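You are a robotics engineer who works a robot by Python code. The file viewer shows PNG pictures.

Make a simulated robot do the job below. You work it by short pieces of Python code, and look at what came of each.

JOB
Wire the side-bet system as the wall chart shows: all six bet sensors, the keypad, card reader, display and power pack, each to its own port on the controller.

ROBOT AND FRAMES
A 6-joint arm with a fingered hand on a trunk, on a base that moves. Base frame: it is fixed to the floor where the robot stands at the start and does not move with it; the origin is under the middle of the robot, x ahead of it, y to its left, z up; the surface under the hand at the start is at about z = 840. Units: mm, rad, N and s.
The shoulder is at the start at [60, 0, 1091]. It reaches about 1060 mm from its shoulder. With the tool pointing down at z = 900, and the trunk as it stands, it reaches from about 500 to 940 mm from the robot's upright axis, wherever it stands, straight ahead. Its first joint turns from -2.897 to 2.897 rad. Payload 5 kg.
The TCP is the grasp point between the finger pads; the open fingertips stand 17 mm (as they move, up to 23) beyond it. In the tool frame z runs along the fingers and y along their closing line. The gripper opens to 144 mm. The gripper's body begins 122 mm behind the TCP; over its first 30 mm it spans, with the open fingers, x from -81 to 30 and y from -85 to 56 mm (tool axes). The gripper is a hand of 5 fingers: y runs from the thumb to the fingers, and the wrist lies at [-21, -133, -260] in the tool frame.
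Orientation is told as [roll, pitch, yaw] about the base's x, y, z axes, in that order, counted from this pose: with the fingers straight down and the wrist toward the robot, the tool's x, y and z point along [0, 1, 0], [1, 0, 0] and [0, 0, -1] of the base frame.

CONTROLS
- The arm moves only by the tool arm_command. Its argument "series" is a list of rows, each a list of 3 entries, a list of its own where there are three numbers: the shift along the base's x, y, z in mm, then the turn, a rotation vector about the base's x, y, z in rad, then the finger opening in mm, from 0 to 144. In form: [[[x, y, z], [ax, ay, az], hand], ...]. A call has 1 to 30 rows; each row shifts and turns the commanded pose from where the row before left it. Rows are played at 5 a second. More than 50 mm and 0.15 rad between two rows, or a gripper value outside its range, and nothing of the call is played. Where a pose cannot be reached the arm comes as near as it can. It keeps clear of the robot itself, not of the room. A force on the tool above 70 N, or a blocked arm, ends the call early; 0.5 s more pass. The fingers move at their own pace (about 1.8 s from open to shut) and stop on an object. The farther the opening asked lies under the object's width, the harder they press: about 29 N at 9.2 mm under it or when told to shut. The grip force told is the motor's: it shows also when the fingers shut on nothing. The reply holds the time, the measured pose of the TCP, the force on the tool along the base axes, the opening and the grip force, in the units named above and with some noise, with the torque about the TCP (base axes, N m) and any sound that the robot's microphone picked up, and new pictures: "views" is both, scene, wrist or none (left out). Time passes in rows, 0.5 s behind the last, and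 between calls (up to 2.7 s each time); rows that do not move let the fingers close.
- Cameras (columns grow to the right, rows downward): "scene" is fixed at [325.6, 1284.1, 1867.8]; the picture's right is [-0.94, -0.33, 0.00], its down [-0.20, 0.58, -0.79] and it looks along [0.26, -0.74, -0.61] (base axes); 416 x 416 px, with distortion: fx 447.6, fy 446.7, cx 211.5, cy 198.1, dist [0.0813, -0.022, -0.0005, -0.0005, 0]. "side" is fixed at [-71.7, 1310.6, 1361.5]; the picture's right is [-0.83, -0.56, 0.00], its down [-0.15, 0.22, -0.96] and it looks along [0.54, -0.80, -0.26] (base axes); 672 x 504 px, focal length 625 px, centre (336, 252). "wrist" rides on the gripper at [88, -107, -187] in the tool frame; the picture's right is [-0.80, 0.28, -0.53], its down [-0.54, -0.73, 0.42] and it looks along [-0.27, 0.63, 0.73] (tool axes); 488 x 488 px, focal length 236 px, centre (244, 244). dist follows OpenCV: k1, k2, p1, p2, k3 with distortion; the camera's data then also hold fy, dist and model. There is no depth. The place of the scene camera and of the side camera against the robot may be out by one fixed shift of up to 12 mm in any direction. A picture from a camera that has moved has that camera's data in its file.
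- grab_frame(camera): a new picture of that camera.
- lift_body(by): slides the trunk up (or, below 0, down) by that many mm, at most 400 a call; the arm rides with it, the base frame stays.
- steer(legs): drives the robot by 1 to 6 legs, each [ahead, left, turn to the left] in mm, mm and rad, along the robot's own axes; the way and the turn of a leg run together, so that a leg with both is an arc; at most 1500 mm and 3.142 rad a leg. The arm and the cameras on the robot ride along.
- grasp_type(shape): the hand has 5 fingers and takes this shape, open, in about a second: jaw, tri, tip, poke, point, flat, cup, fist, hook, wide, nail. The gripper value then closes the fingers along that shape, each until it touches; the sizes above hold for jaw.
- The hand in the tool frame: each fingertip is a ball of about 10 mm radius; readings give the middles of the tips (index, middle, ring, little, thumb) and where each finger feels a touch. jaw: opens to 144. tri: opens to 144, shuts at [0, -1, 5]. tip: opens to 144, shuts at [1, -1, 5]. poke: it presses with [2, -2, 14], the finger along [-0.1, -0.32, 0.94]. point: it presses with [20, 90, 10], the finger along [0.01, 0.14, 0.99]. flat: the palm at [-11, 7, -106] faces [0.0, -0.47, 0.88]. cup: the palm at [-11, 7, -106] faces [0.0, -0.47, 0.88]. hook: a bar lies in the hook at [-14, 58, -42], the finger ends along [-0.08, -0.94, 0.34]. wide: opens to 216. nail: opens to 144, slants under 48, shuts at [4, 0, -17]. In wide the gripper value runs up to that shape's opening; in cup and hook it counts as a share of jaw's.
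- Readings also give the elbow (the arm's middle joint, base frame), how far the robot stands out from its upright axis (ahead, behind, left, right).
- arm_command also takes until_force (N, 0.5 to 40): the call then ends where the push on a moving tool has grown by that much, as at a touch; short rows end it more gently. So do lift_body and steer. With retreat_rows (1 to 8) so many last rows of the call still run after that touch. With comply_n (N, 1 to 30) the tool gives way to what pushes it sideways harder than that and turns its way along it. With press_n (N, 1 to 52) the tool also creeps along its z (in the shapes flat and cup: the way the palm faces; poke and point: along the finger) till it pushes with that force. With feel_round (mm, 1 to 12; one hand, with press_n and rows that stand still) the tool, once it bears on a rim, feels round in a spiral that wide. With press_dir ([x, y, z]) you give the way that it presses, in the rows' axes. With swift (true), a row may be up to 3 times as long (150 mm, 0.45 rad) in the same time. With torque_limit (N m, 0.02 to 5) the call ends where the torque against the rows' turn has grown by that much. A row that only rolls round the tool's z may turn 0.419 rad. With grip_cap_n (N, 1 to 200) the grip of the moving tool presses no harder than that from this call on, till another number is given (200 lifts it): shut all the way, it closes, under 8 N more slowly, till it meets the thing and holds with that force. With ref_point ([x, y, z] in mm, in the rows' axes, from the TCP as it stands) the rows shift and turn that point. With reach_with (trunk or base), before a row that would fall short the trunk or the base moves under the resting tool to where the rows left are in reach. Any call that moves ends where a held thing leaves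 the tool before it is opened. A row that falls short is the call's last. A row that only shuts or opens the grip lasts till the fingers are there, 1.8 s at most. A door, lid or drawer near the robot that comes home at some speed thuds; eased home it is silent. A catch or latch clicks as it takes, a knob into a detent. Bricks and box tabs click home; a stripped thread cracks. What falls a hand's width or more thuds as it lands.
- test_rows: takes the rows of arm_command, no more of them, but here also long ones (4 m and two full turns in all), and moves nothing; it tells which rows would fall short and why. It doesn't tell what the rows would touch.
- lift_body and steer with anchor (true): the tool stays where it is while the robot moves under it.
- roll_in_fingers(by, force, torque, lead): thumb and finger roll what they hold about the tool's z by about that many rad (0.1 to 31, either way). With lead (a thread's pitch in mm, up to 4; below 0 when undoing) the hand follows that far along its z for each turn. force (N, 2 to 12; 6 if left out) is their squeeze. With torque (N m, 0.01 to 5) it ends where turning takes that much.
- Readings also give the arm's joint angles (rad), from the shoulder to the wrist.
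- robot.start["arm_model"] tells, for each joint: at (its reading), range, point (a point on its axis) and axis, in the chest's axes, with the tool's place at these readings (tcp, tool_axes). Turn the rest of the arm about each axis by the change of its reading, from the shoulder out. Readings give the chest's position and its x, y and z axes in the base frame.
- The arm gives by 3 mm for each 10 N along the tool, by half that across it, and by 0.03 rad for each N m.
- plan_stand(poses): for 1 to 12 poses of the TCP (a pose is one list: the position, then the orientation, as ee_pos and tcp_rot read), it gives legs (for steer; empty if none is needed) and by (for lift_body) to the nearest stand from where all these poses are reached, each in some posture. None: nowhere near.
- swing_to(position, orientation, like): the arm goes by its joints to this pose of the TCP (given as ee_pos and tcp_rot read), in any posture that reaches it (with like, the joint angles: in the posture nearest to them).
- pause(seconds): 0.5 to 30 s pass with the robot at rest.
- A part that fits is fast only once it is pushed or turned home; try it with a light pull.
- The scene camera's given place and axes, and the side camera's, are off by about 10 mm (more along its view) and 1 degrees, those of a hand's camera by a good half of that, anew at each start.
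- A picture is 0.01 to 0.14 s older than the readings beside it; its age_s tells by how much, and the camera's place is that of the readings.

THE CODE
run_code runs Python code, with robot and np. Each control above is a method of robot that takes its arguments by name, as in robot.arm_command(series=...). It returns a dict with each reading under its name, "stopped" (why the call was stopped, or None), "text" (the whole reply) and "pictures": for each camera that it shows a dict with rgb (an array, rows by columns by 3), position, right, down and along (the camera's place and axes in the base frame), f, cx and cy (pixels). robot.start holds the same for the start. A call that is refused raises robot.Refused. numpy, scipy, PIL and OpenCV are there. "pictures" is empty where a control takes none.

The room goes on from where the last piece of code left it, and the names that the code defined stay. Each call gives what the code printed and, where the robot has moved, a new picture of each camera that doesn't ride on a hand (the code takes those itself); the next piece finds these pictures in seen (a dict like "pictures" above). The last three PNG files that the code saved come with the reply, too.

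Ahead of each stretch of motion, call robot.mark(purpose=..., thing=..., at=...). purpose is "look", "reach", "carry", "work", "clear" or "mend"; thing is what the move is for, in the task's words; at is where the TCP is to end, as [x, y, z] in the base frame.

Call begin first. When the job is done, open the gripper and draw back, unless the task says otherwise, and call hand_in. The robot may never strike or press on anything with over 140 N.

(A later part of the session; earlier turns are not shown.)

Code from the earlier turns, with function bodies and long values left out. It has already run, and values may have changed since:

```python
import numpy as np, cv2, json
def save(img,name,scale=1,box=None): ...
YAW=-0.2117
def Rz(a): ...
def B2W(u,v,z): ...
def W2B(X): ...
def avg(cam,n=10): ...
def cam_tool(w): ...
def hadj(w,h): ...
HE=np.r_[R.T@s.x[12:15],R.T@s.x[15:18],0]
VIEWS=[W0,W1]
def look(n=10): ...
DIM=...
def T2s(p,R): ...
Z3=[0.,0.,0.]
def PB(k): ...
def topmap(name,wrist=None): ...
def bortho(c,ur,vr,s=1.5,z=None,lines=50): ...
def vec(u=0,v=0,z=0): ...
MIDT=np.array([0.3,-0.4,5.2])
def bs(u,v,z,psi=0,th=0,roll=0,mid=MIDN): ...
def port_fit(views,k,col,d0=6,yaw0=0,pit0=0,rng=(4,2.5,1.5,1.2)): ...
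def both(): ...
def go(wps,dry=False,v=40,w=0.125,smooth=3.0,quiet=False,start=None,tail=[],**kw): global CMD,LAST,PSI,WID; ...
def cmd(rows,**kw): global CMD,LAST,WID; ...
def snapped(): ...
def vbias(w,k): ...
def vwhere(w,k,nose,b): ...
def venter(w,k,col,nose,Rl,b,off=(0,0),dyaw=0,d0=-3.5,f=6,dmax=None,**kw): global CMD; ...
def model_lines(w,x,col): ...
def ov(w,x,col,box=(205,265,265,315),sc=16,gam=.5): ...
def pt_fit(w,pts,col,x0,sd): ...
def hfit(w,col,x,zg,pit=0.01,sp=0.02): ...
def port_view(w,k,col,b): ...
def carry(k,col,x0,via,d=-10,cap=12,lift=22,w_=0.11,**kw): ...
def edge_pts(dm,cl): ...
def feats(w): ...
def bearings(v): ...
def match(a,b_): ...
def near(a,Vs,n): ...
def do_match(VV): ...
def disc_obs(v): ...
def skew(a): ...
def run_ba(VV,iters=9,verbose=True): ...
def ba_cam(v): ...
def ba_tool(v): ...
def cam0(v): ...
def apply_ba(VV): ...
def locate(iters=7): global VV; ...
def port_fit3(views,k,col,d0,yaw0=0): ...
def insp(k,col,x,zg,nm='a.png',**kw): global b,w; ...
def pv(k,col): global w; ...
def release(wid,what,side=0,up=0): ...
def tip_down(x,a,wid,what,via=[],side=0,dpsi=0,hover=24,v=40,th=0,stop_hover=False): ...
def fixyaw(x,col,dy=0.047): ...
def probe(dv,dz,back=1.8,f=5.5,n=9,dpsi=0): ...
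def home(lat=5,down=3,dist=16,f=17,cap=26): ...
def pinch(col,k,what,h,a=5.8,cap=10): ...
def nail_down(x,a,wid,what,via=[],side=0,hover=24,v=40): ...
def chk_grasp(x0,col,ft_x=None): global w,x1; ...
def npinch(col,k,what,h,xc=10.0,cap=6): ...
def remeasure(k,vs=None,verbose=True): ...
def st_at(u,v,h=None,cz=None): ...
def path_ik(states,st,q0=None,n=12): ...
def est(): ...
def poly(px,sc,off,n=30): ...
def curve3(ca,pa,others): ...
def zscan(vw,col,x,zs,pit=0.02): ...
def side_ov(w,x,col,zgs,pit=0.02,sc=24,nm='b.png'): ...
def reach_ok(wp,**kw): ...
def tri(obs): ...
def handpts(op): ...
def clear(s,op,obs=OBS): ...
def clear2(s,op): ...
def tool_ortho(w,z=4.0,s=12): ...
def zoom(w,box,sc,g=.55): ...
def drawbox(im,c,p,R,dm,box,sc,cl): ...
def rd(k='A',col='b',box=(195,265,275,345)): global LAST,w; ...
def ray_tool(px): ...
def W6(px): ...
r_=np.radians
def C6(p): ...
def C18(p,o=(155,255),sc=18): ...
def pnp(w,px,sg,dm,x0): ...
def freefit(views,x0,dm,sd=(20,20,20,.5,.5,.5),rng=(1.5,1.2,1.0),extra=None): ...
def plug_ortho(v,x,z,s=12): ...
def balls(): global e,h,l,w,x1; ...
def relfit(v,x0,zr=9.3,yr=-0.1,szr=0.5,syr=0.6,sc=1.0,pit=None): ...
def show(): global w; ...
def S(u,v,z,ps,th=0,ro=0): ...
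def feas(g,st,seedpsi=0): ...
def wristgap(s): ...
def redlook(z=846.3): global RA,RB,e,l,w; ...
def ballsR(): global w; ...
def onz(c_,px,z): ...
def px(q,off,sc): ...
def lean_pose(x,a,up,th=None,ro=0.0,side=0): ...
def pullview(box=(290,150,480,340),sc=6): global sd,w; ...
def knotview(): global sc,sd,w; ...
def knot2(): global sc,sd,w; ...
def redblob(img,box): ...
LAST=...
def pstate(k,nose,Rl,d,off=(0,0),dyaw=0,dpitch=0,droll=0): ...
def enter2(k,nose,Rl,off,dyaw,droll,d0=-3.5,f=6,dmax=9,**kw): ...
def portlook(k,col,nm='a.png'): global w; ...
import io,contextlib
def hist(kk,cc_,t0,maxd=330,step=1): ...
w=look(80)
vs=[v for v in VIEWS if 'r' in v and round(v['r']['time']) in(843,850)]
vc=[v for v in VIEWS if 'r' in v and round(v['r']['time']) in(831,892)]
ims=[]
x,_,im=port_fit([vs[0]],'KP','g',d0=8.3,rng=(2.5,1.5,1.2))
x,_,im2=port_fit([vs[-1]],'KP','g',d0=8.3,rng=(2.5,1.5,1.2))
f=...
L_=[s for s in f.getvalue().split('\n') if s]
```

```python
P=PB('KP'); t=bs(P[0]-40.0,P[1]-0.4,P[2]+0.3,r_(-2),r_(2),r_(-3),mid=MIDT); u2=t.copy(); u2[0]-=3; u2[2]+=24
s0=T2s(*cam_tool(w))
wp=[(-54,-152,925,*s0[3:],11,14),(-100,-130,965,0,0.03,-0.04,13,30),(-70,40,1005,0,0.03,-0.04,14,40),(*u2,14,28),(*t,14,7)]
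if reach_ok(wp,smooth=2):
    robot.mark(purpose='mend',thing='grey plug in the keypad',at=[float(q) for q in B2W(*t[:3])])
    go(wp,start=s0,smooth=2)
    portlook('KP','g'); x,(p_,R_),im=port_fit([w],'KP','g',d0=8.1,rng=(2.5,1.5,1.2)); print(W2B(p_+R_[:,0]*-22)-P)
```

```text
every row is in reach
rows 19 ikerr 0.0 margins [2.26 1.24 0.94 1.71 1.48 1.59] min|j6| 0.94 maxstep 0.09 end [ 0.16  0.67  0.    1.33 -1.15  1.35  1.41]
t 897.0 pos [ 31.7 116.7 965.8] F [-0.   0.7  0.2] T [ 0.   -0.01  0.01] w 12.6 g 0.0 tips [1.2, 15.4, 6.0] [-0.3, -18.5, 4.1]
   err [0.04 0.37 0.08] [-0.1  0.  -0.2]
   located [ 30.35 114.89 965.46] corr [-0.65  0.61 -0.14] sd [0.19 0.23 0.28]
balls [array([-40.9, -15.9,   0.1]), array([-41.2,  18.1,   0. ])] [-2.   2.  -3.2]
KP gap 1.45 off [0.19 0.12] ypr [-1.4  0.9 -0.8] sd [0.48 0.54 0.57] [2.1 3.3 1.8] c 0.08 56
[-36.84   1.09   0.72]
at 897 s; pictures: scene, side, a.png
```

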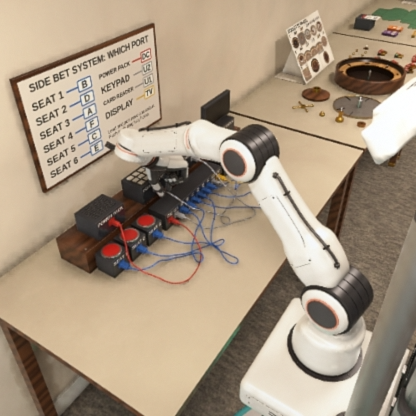

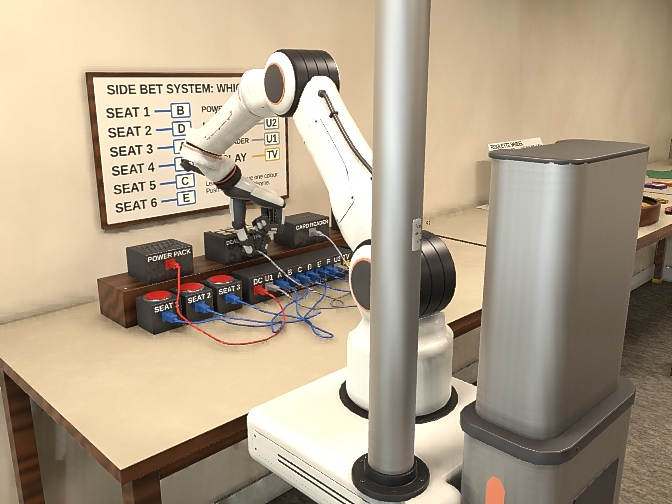

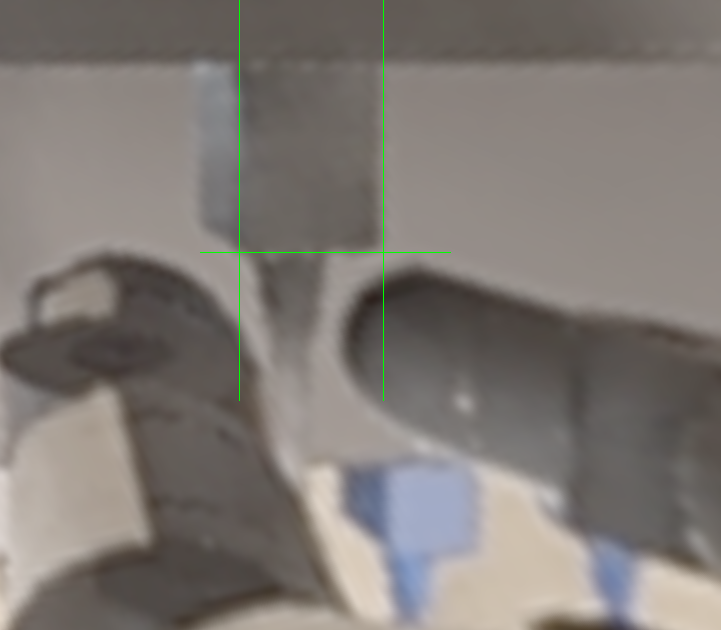

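```python
robot.mark(purpose='work',thing='push the grey plug home in the keypad',at=[float(q) for q in B2W(35,115,965.5)])
cmd([[vec(2.0,0.0,0.2),Z3,14.],[Z3,Z3,0.]],grip_cap_n=8)
cmd([[vec(1.3,0.08,0.0),Z3,0.]]*12,until_force=16,grip_cap_n=13)
print(snapped(),Rz(YAW).T@np.array(LAST['wrist_force']))
portlook('KP','g')
```

```text
t 898.5 pos [ 31.4 115.7 965.1] F [-0.4  0.7  0.7] T [-0.    0.02  0.  ] w 0.1 g 4.7 tips [2.6, 8.9, 6.1] [0.9, -12.2, 5.3]
   > touch: [[2.8, 2.3, 9.0], -, -, -, [2.5, -3.4, 8.6]]
t 900.7 pos [ 35.1 116.1 965.4] F [-7.6 -0.3  1.2] T [ 0.02  0.02 -0.03] w 0.1 g 5.1 tips [2.6, 8.9, 6.1] [-1.5, -11.3, 4.8]
   > touch: [[5.6, 4.9, 7.2], -, -, -, [0.6, -5.4, 8.6]]
   > stopped in row 9: the force on the tool changed by as much as was asked; the commanded pose now lies on the row's line, as far along as the tool got
False [-7.61 -0.3   1.2 ]
   located [ 34.88 114.14 964.3 ] corr [-0.52 -1.1  -0.7 ] sd [0.13 0.12 0.21]
balls [array([-34.9, -10.3,  -1.6]), array([-38.1,  10.1,  -1.4])] [-2.5  1.4 -3.1]
at 901 s; pictures: scene, side, a.png
```

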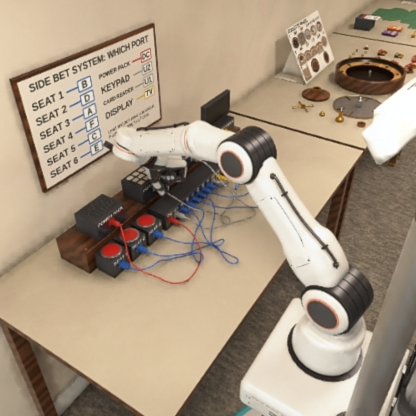

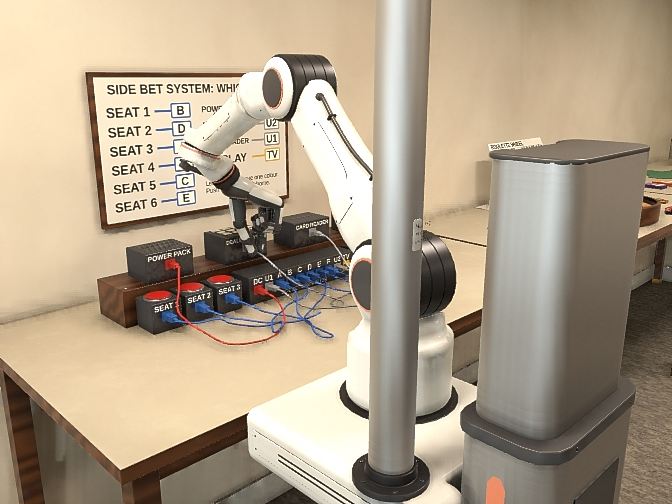

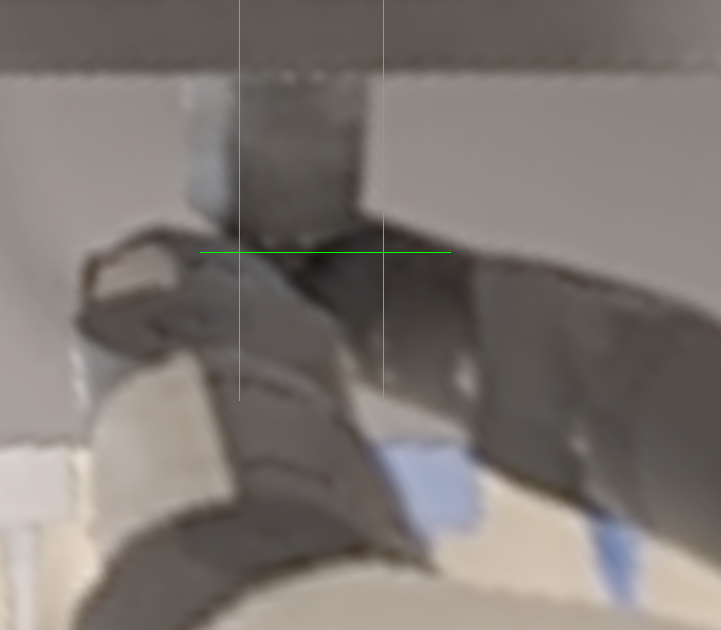

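```python
s_0=both(); robot.mark(purpose='clear',thing='grey plug in the keypad',at=[float(q) for q in B2W(-90,60,1000)])
cmd([[vec(-2.6,0,0.3),Z3,0.],[Z3,Z3,17.]],grip_cap_n=10)
s_0=both()
go([(s_0[0]-4,s_0[1],s_0[2]+26,*s_0[3:],18,10),(-85,60,1000,0,0,0,45,25)],smooth=1.5)
w=look(40); locate(); save(zoom(w,(0,0,488,488),2.4,.65),'a.png'); ims=[]
for kk,cc_ in(('KP','g'),('CR','g'),('DC','r'),('U1','g'),('A','b'),('B','b'),('C','b'),('D','b'),('E','b'),('F','b'),('U2','g'),('TV','y')):
    try: x,_,im=port_fit([w],kk,cc_,d0=DIM[cc_][3]-1.5,rng=(2.5,1.5,1.2))
    except Exception as ex: print(kk,ex)
c=dict(hadj(w,HE)); c['rgb']=(255*(w['rgb']/255.)**.6).astype(np.uint8); save(bortho(c,(-70,10),(-180,245),s=3.5,z=881,lines=1000),'b.png')
```

```text
t 902.1 pos [ 34.2 116.2 964.6] F [-0.4  0.2  0.2] T [ 0.01  0.   -0.01] w 19.0 g 0.1 tips [1.3, 17.9, 5.4] [-0.3, -20.6, 4.6]
rows 10 ikerr 0.0 margins [2.54 1.38 0.89 1.71 1.47 1.6 ] min|j6| 1.18 maxstep 0.07 end [ 0.32  0.37  0.    1.68 -1.07  1.18  1.31]
t 904.5 pos [ -86.8   61.5 1001.2] F [ 0.1  0.3 -0.3] T [-0.03 -0.03  0.04] w 46.2 g 0.1 tips [0.6, 32.0, 4.7] [0.3, -33.3, 3.8]
   err [-0.97 -0.24  1.56] [0.2 0.4 0.2]
   located [ -85.48   59.74 1000.58] corr [ 0.17  0.58 -0.92] sd [0.15 0.16 0.29]
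KP gap 1.77 off [0.12 0.04] ypr [-0.  -0.3 -1.4] sd [0.22 0.19 0.56] [0.8 2.4 1.7] c 0.12 85
CR gap 1.06 off [0.22 0.15] ypr [ 2.8 -2.3 -4. ] sd [0.24 0.72 0.52] [2.  2.  1.5] c 0.34 99
DC gap 1.1 off [0.66 0.07] ypr [-0.7 -0.4  4.4] sd [0.25 0.19 0.6 ] [0.7 3.3 1.1] c 0.13 55
U1 gap 1.98 off [-0.16 -0.04] ypr [ 0.8 -0.7 -0.6] sd [0.21 0.29 0.59] [1.  3.1 1.9] c 0.14 89
A gap 0.97 off [0.24 0.11] ypr [-1.   0.2  3.6] sd [0.25 0.33 0.59] [1.4 3.2 1.7] c 0.27 60
B gap 1.17 off [0.34 0.18] ypr [-0.2  0.2  2.2] sd [0.25 0.37 0.59] [1.6 3.3 1.7] c 0.22 77
C gap 1.24 off [0.14 0.17] ypr [1.3 0.4 1.1] sd [0.25 0.42 0.58] [1.9 3.3 1.7] c 0.18 76
D gap 1.5 off [0.13 0.14] ypr [ 1.3 -0.   0. ] sd [0.28 0.47 0.57] [2.2 3.3 1.8] c 0.12 86
E gap 1.31 off [-0.02  0.14] ypr [ 2.2  0.2 -0.6] sd [0.3  0.52 0.57] [2.5 3.4 1.9] c 0.13 75
F gap 1.83 off [-0.4   0.17] ypr [-0.5  0.3 -0.9] sd [0.37 0.58 0.56] [2.9 3.4 1.9] c 0.15 78
U2 gap 2.24 off [-0.31  0.15] ypr [-0.2  1.  -2. ] sd [0.33 0.63 0.55] [2.9 3.3 1.9] c 0.11 85
TV gap 1.31 off [-0.11  0.02] ypr [-1.7  1.7  0.2] sd [0.38 0.67 0.54] [2.6 2.9 1.7] c 0.15 71
at 904 s; pictures: scene, side, a.png, b.png
```

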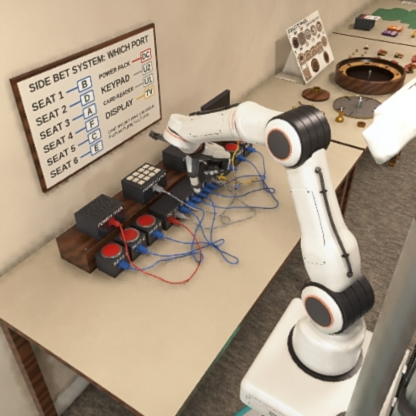

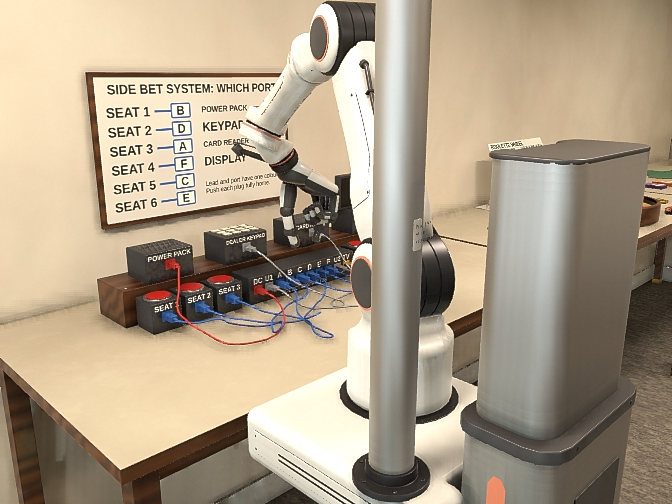

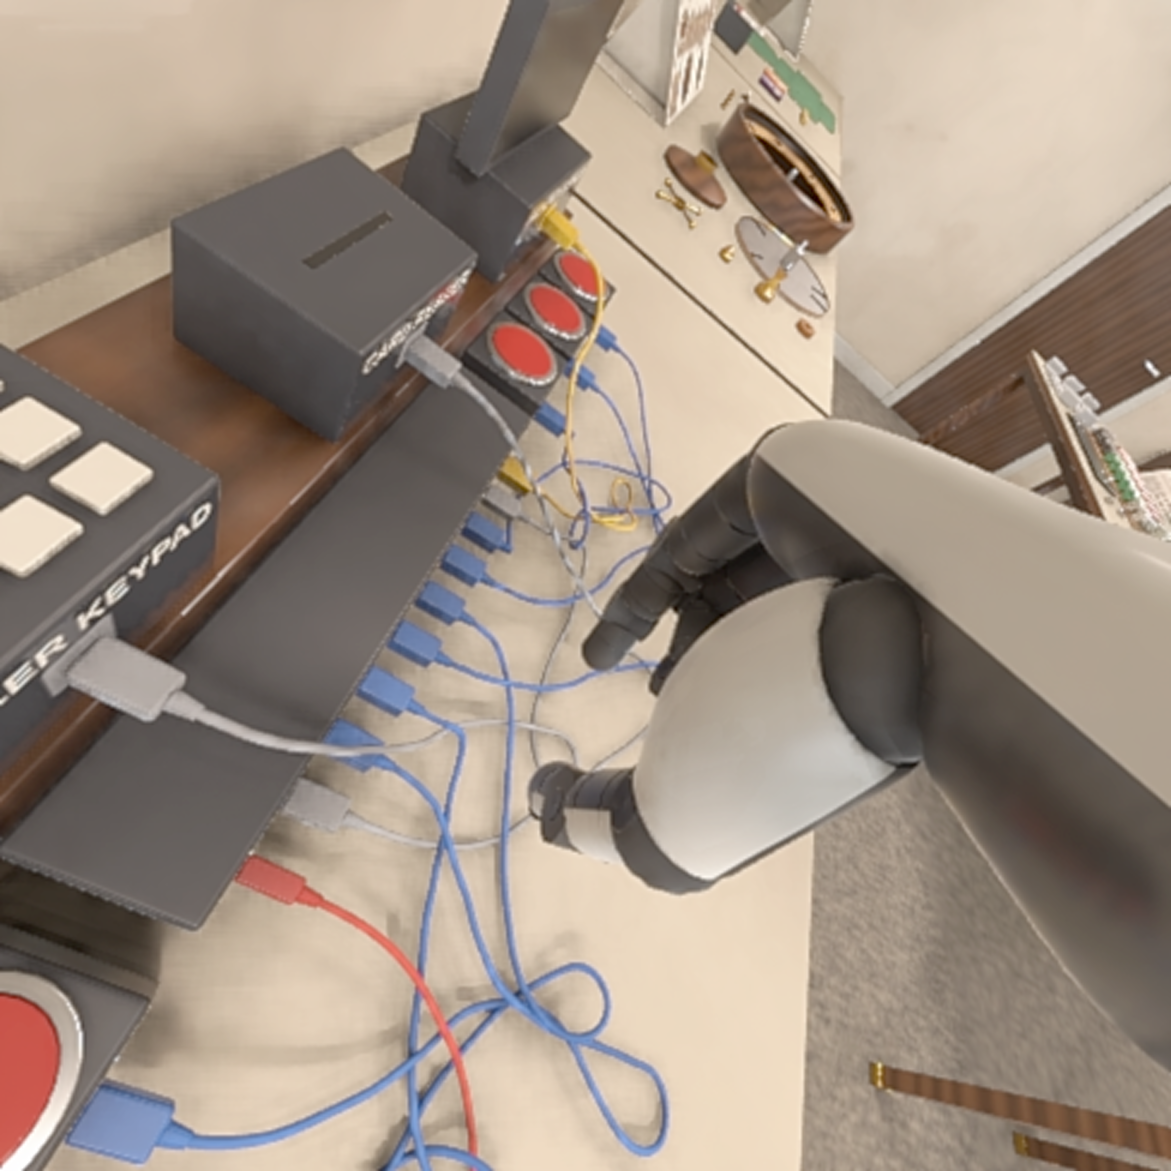

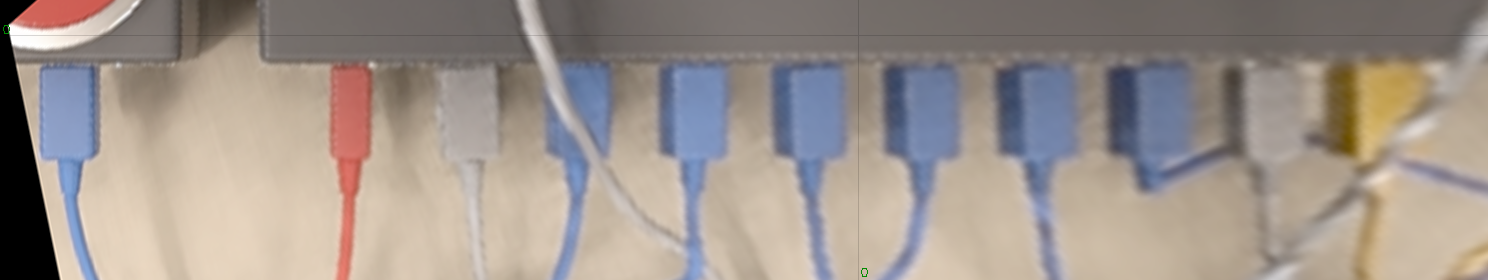

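```python
wp=[(-130,90,1060,0,0.03,0,80,25),(-200,150,1140,0,0.08,0,144,25)]
if reach_ok(wp,smooth=2):
    robot.mark(purpose='clear',thing='the wired side-bet system',at=[float(q) for q in B2W(*wp[-1][:3])])
    go(wp,smooth=2)
w=look(20); save(zoom(w,(0,0,488,488),2.4,.7),'a.png'); sd=avg('side',20); save(zoom(sd,(70,60,400,380),3.5,.9),'b.png')
c,s_=topmap(''); save(bortho(c,(-350,120),(-480,480),s=1.4),'c.png')
```

```text
every row is in reach
rows 11 ikerr 0.0 margins [2.54 1.31 0.61 1.79 1.44 1.69] min|j6| 1.18 maxstep 0.06 end [ 0.21 -0.16  0.    1.96 -1.07  1.42  1.19]
t 907.8 pos [-200.8  150.  1142.4] F [-0.3  0.6  0.1] T [-0.01  0.03  0.01] w 135.4 g 0.0 tips [0.4, 76.8, 4.9] [-1.1, -83.0, 3.1]
   err [-0.98 -0.88  2.3 ] [ 0.3 -0.4  0. ]
at 913 s; pictures: scene, side, a.png, b.png, c.png
```

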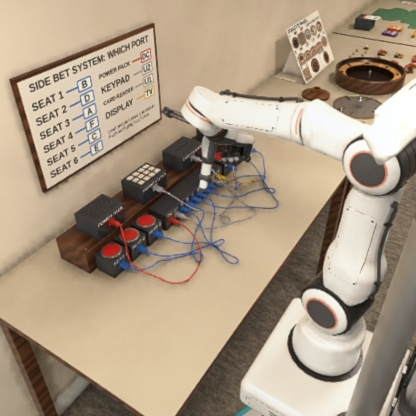

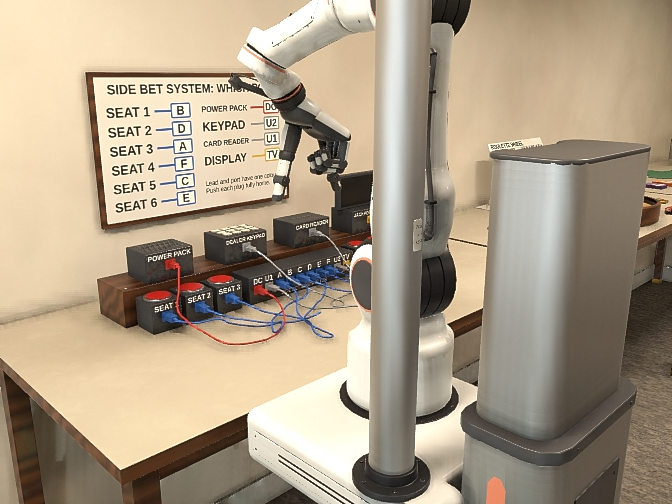

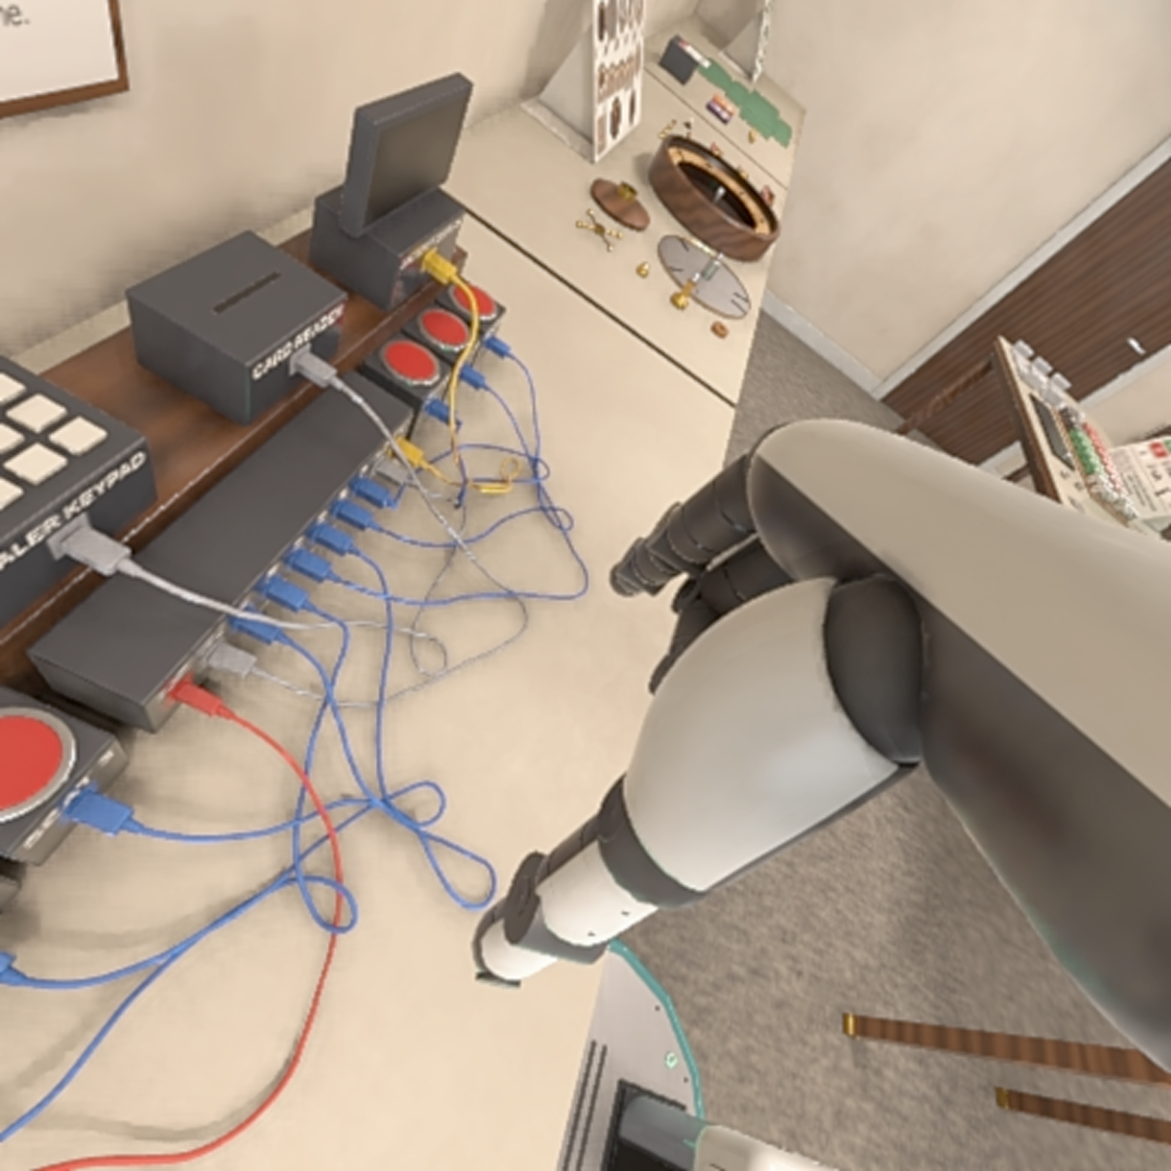

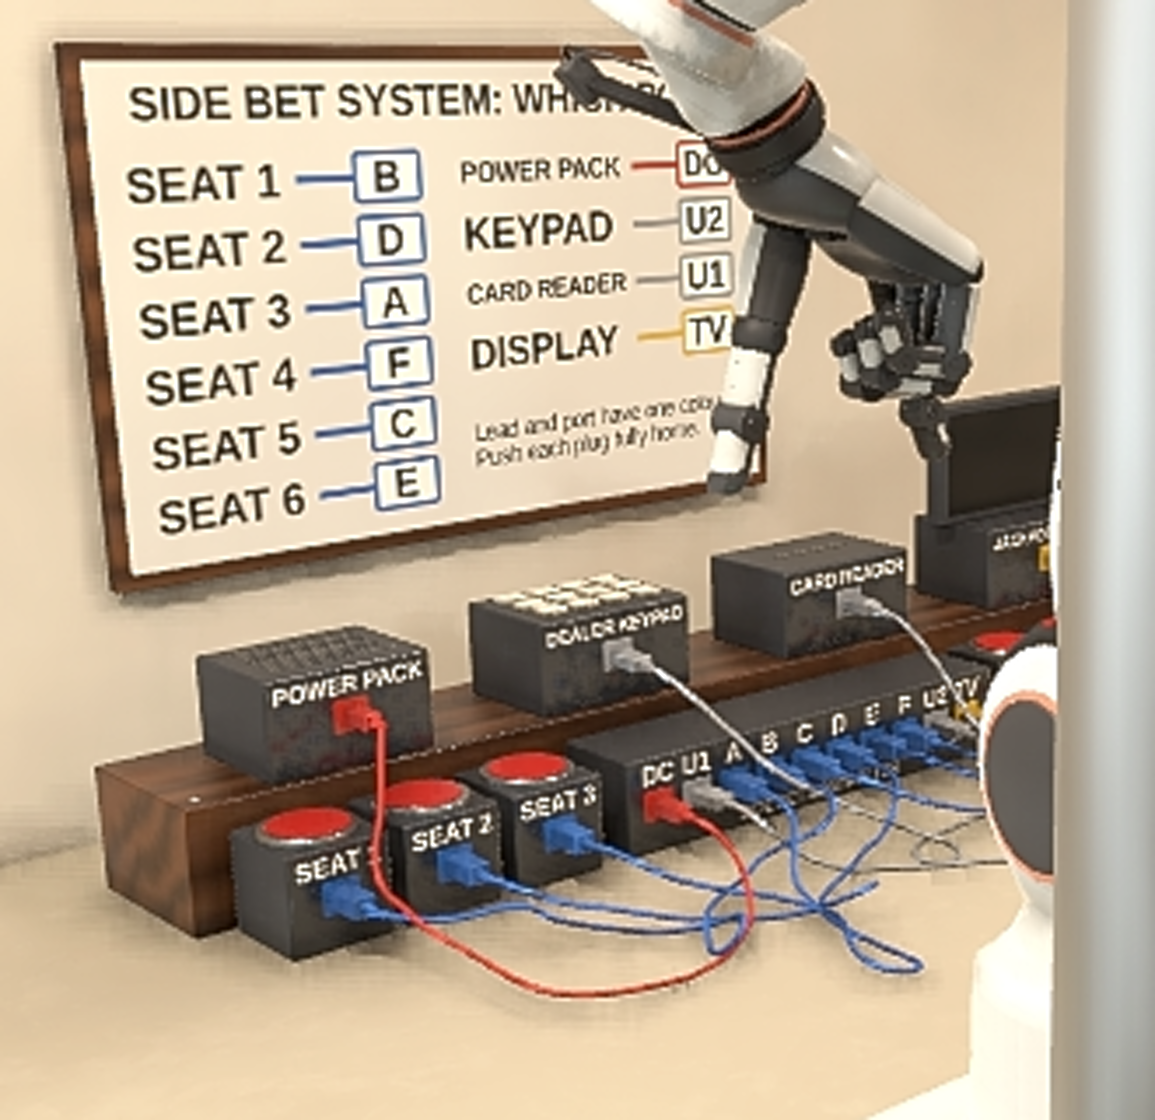

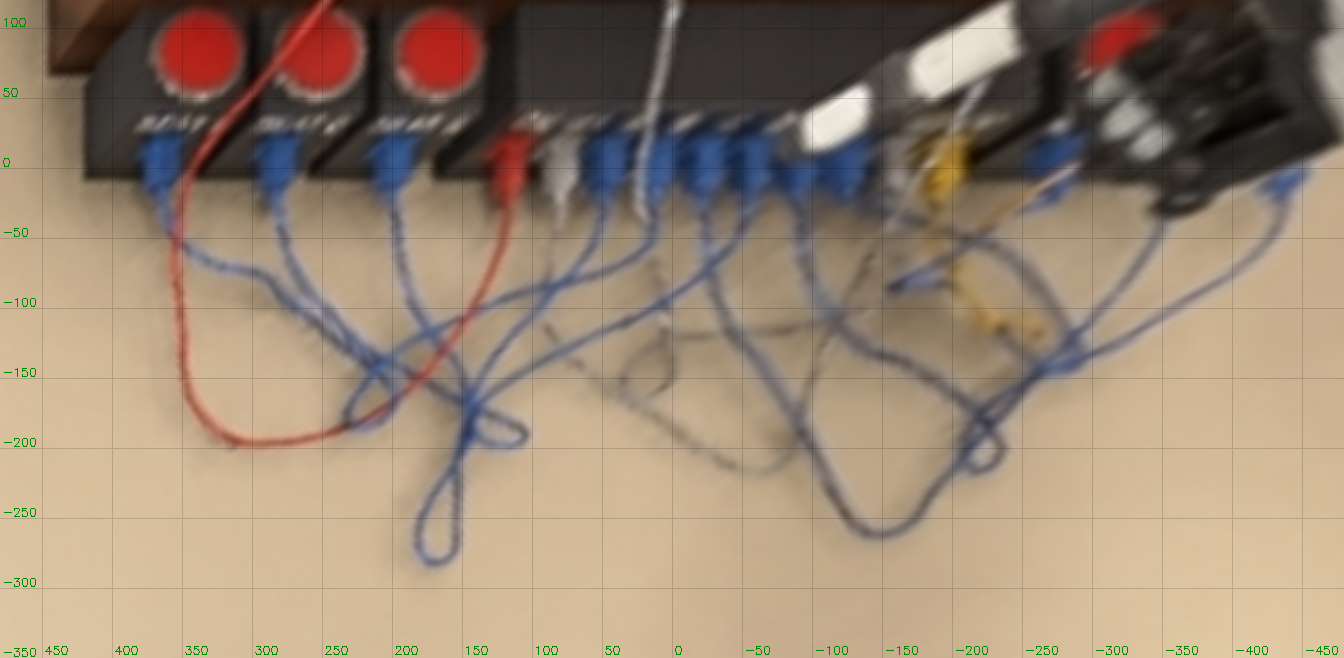

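Request:
hand_in()

```text
Handed in.
```

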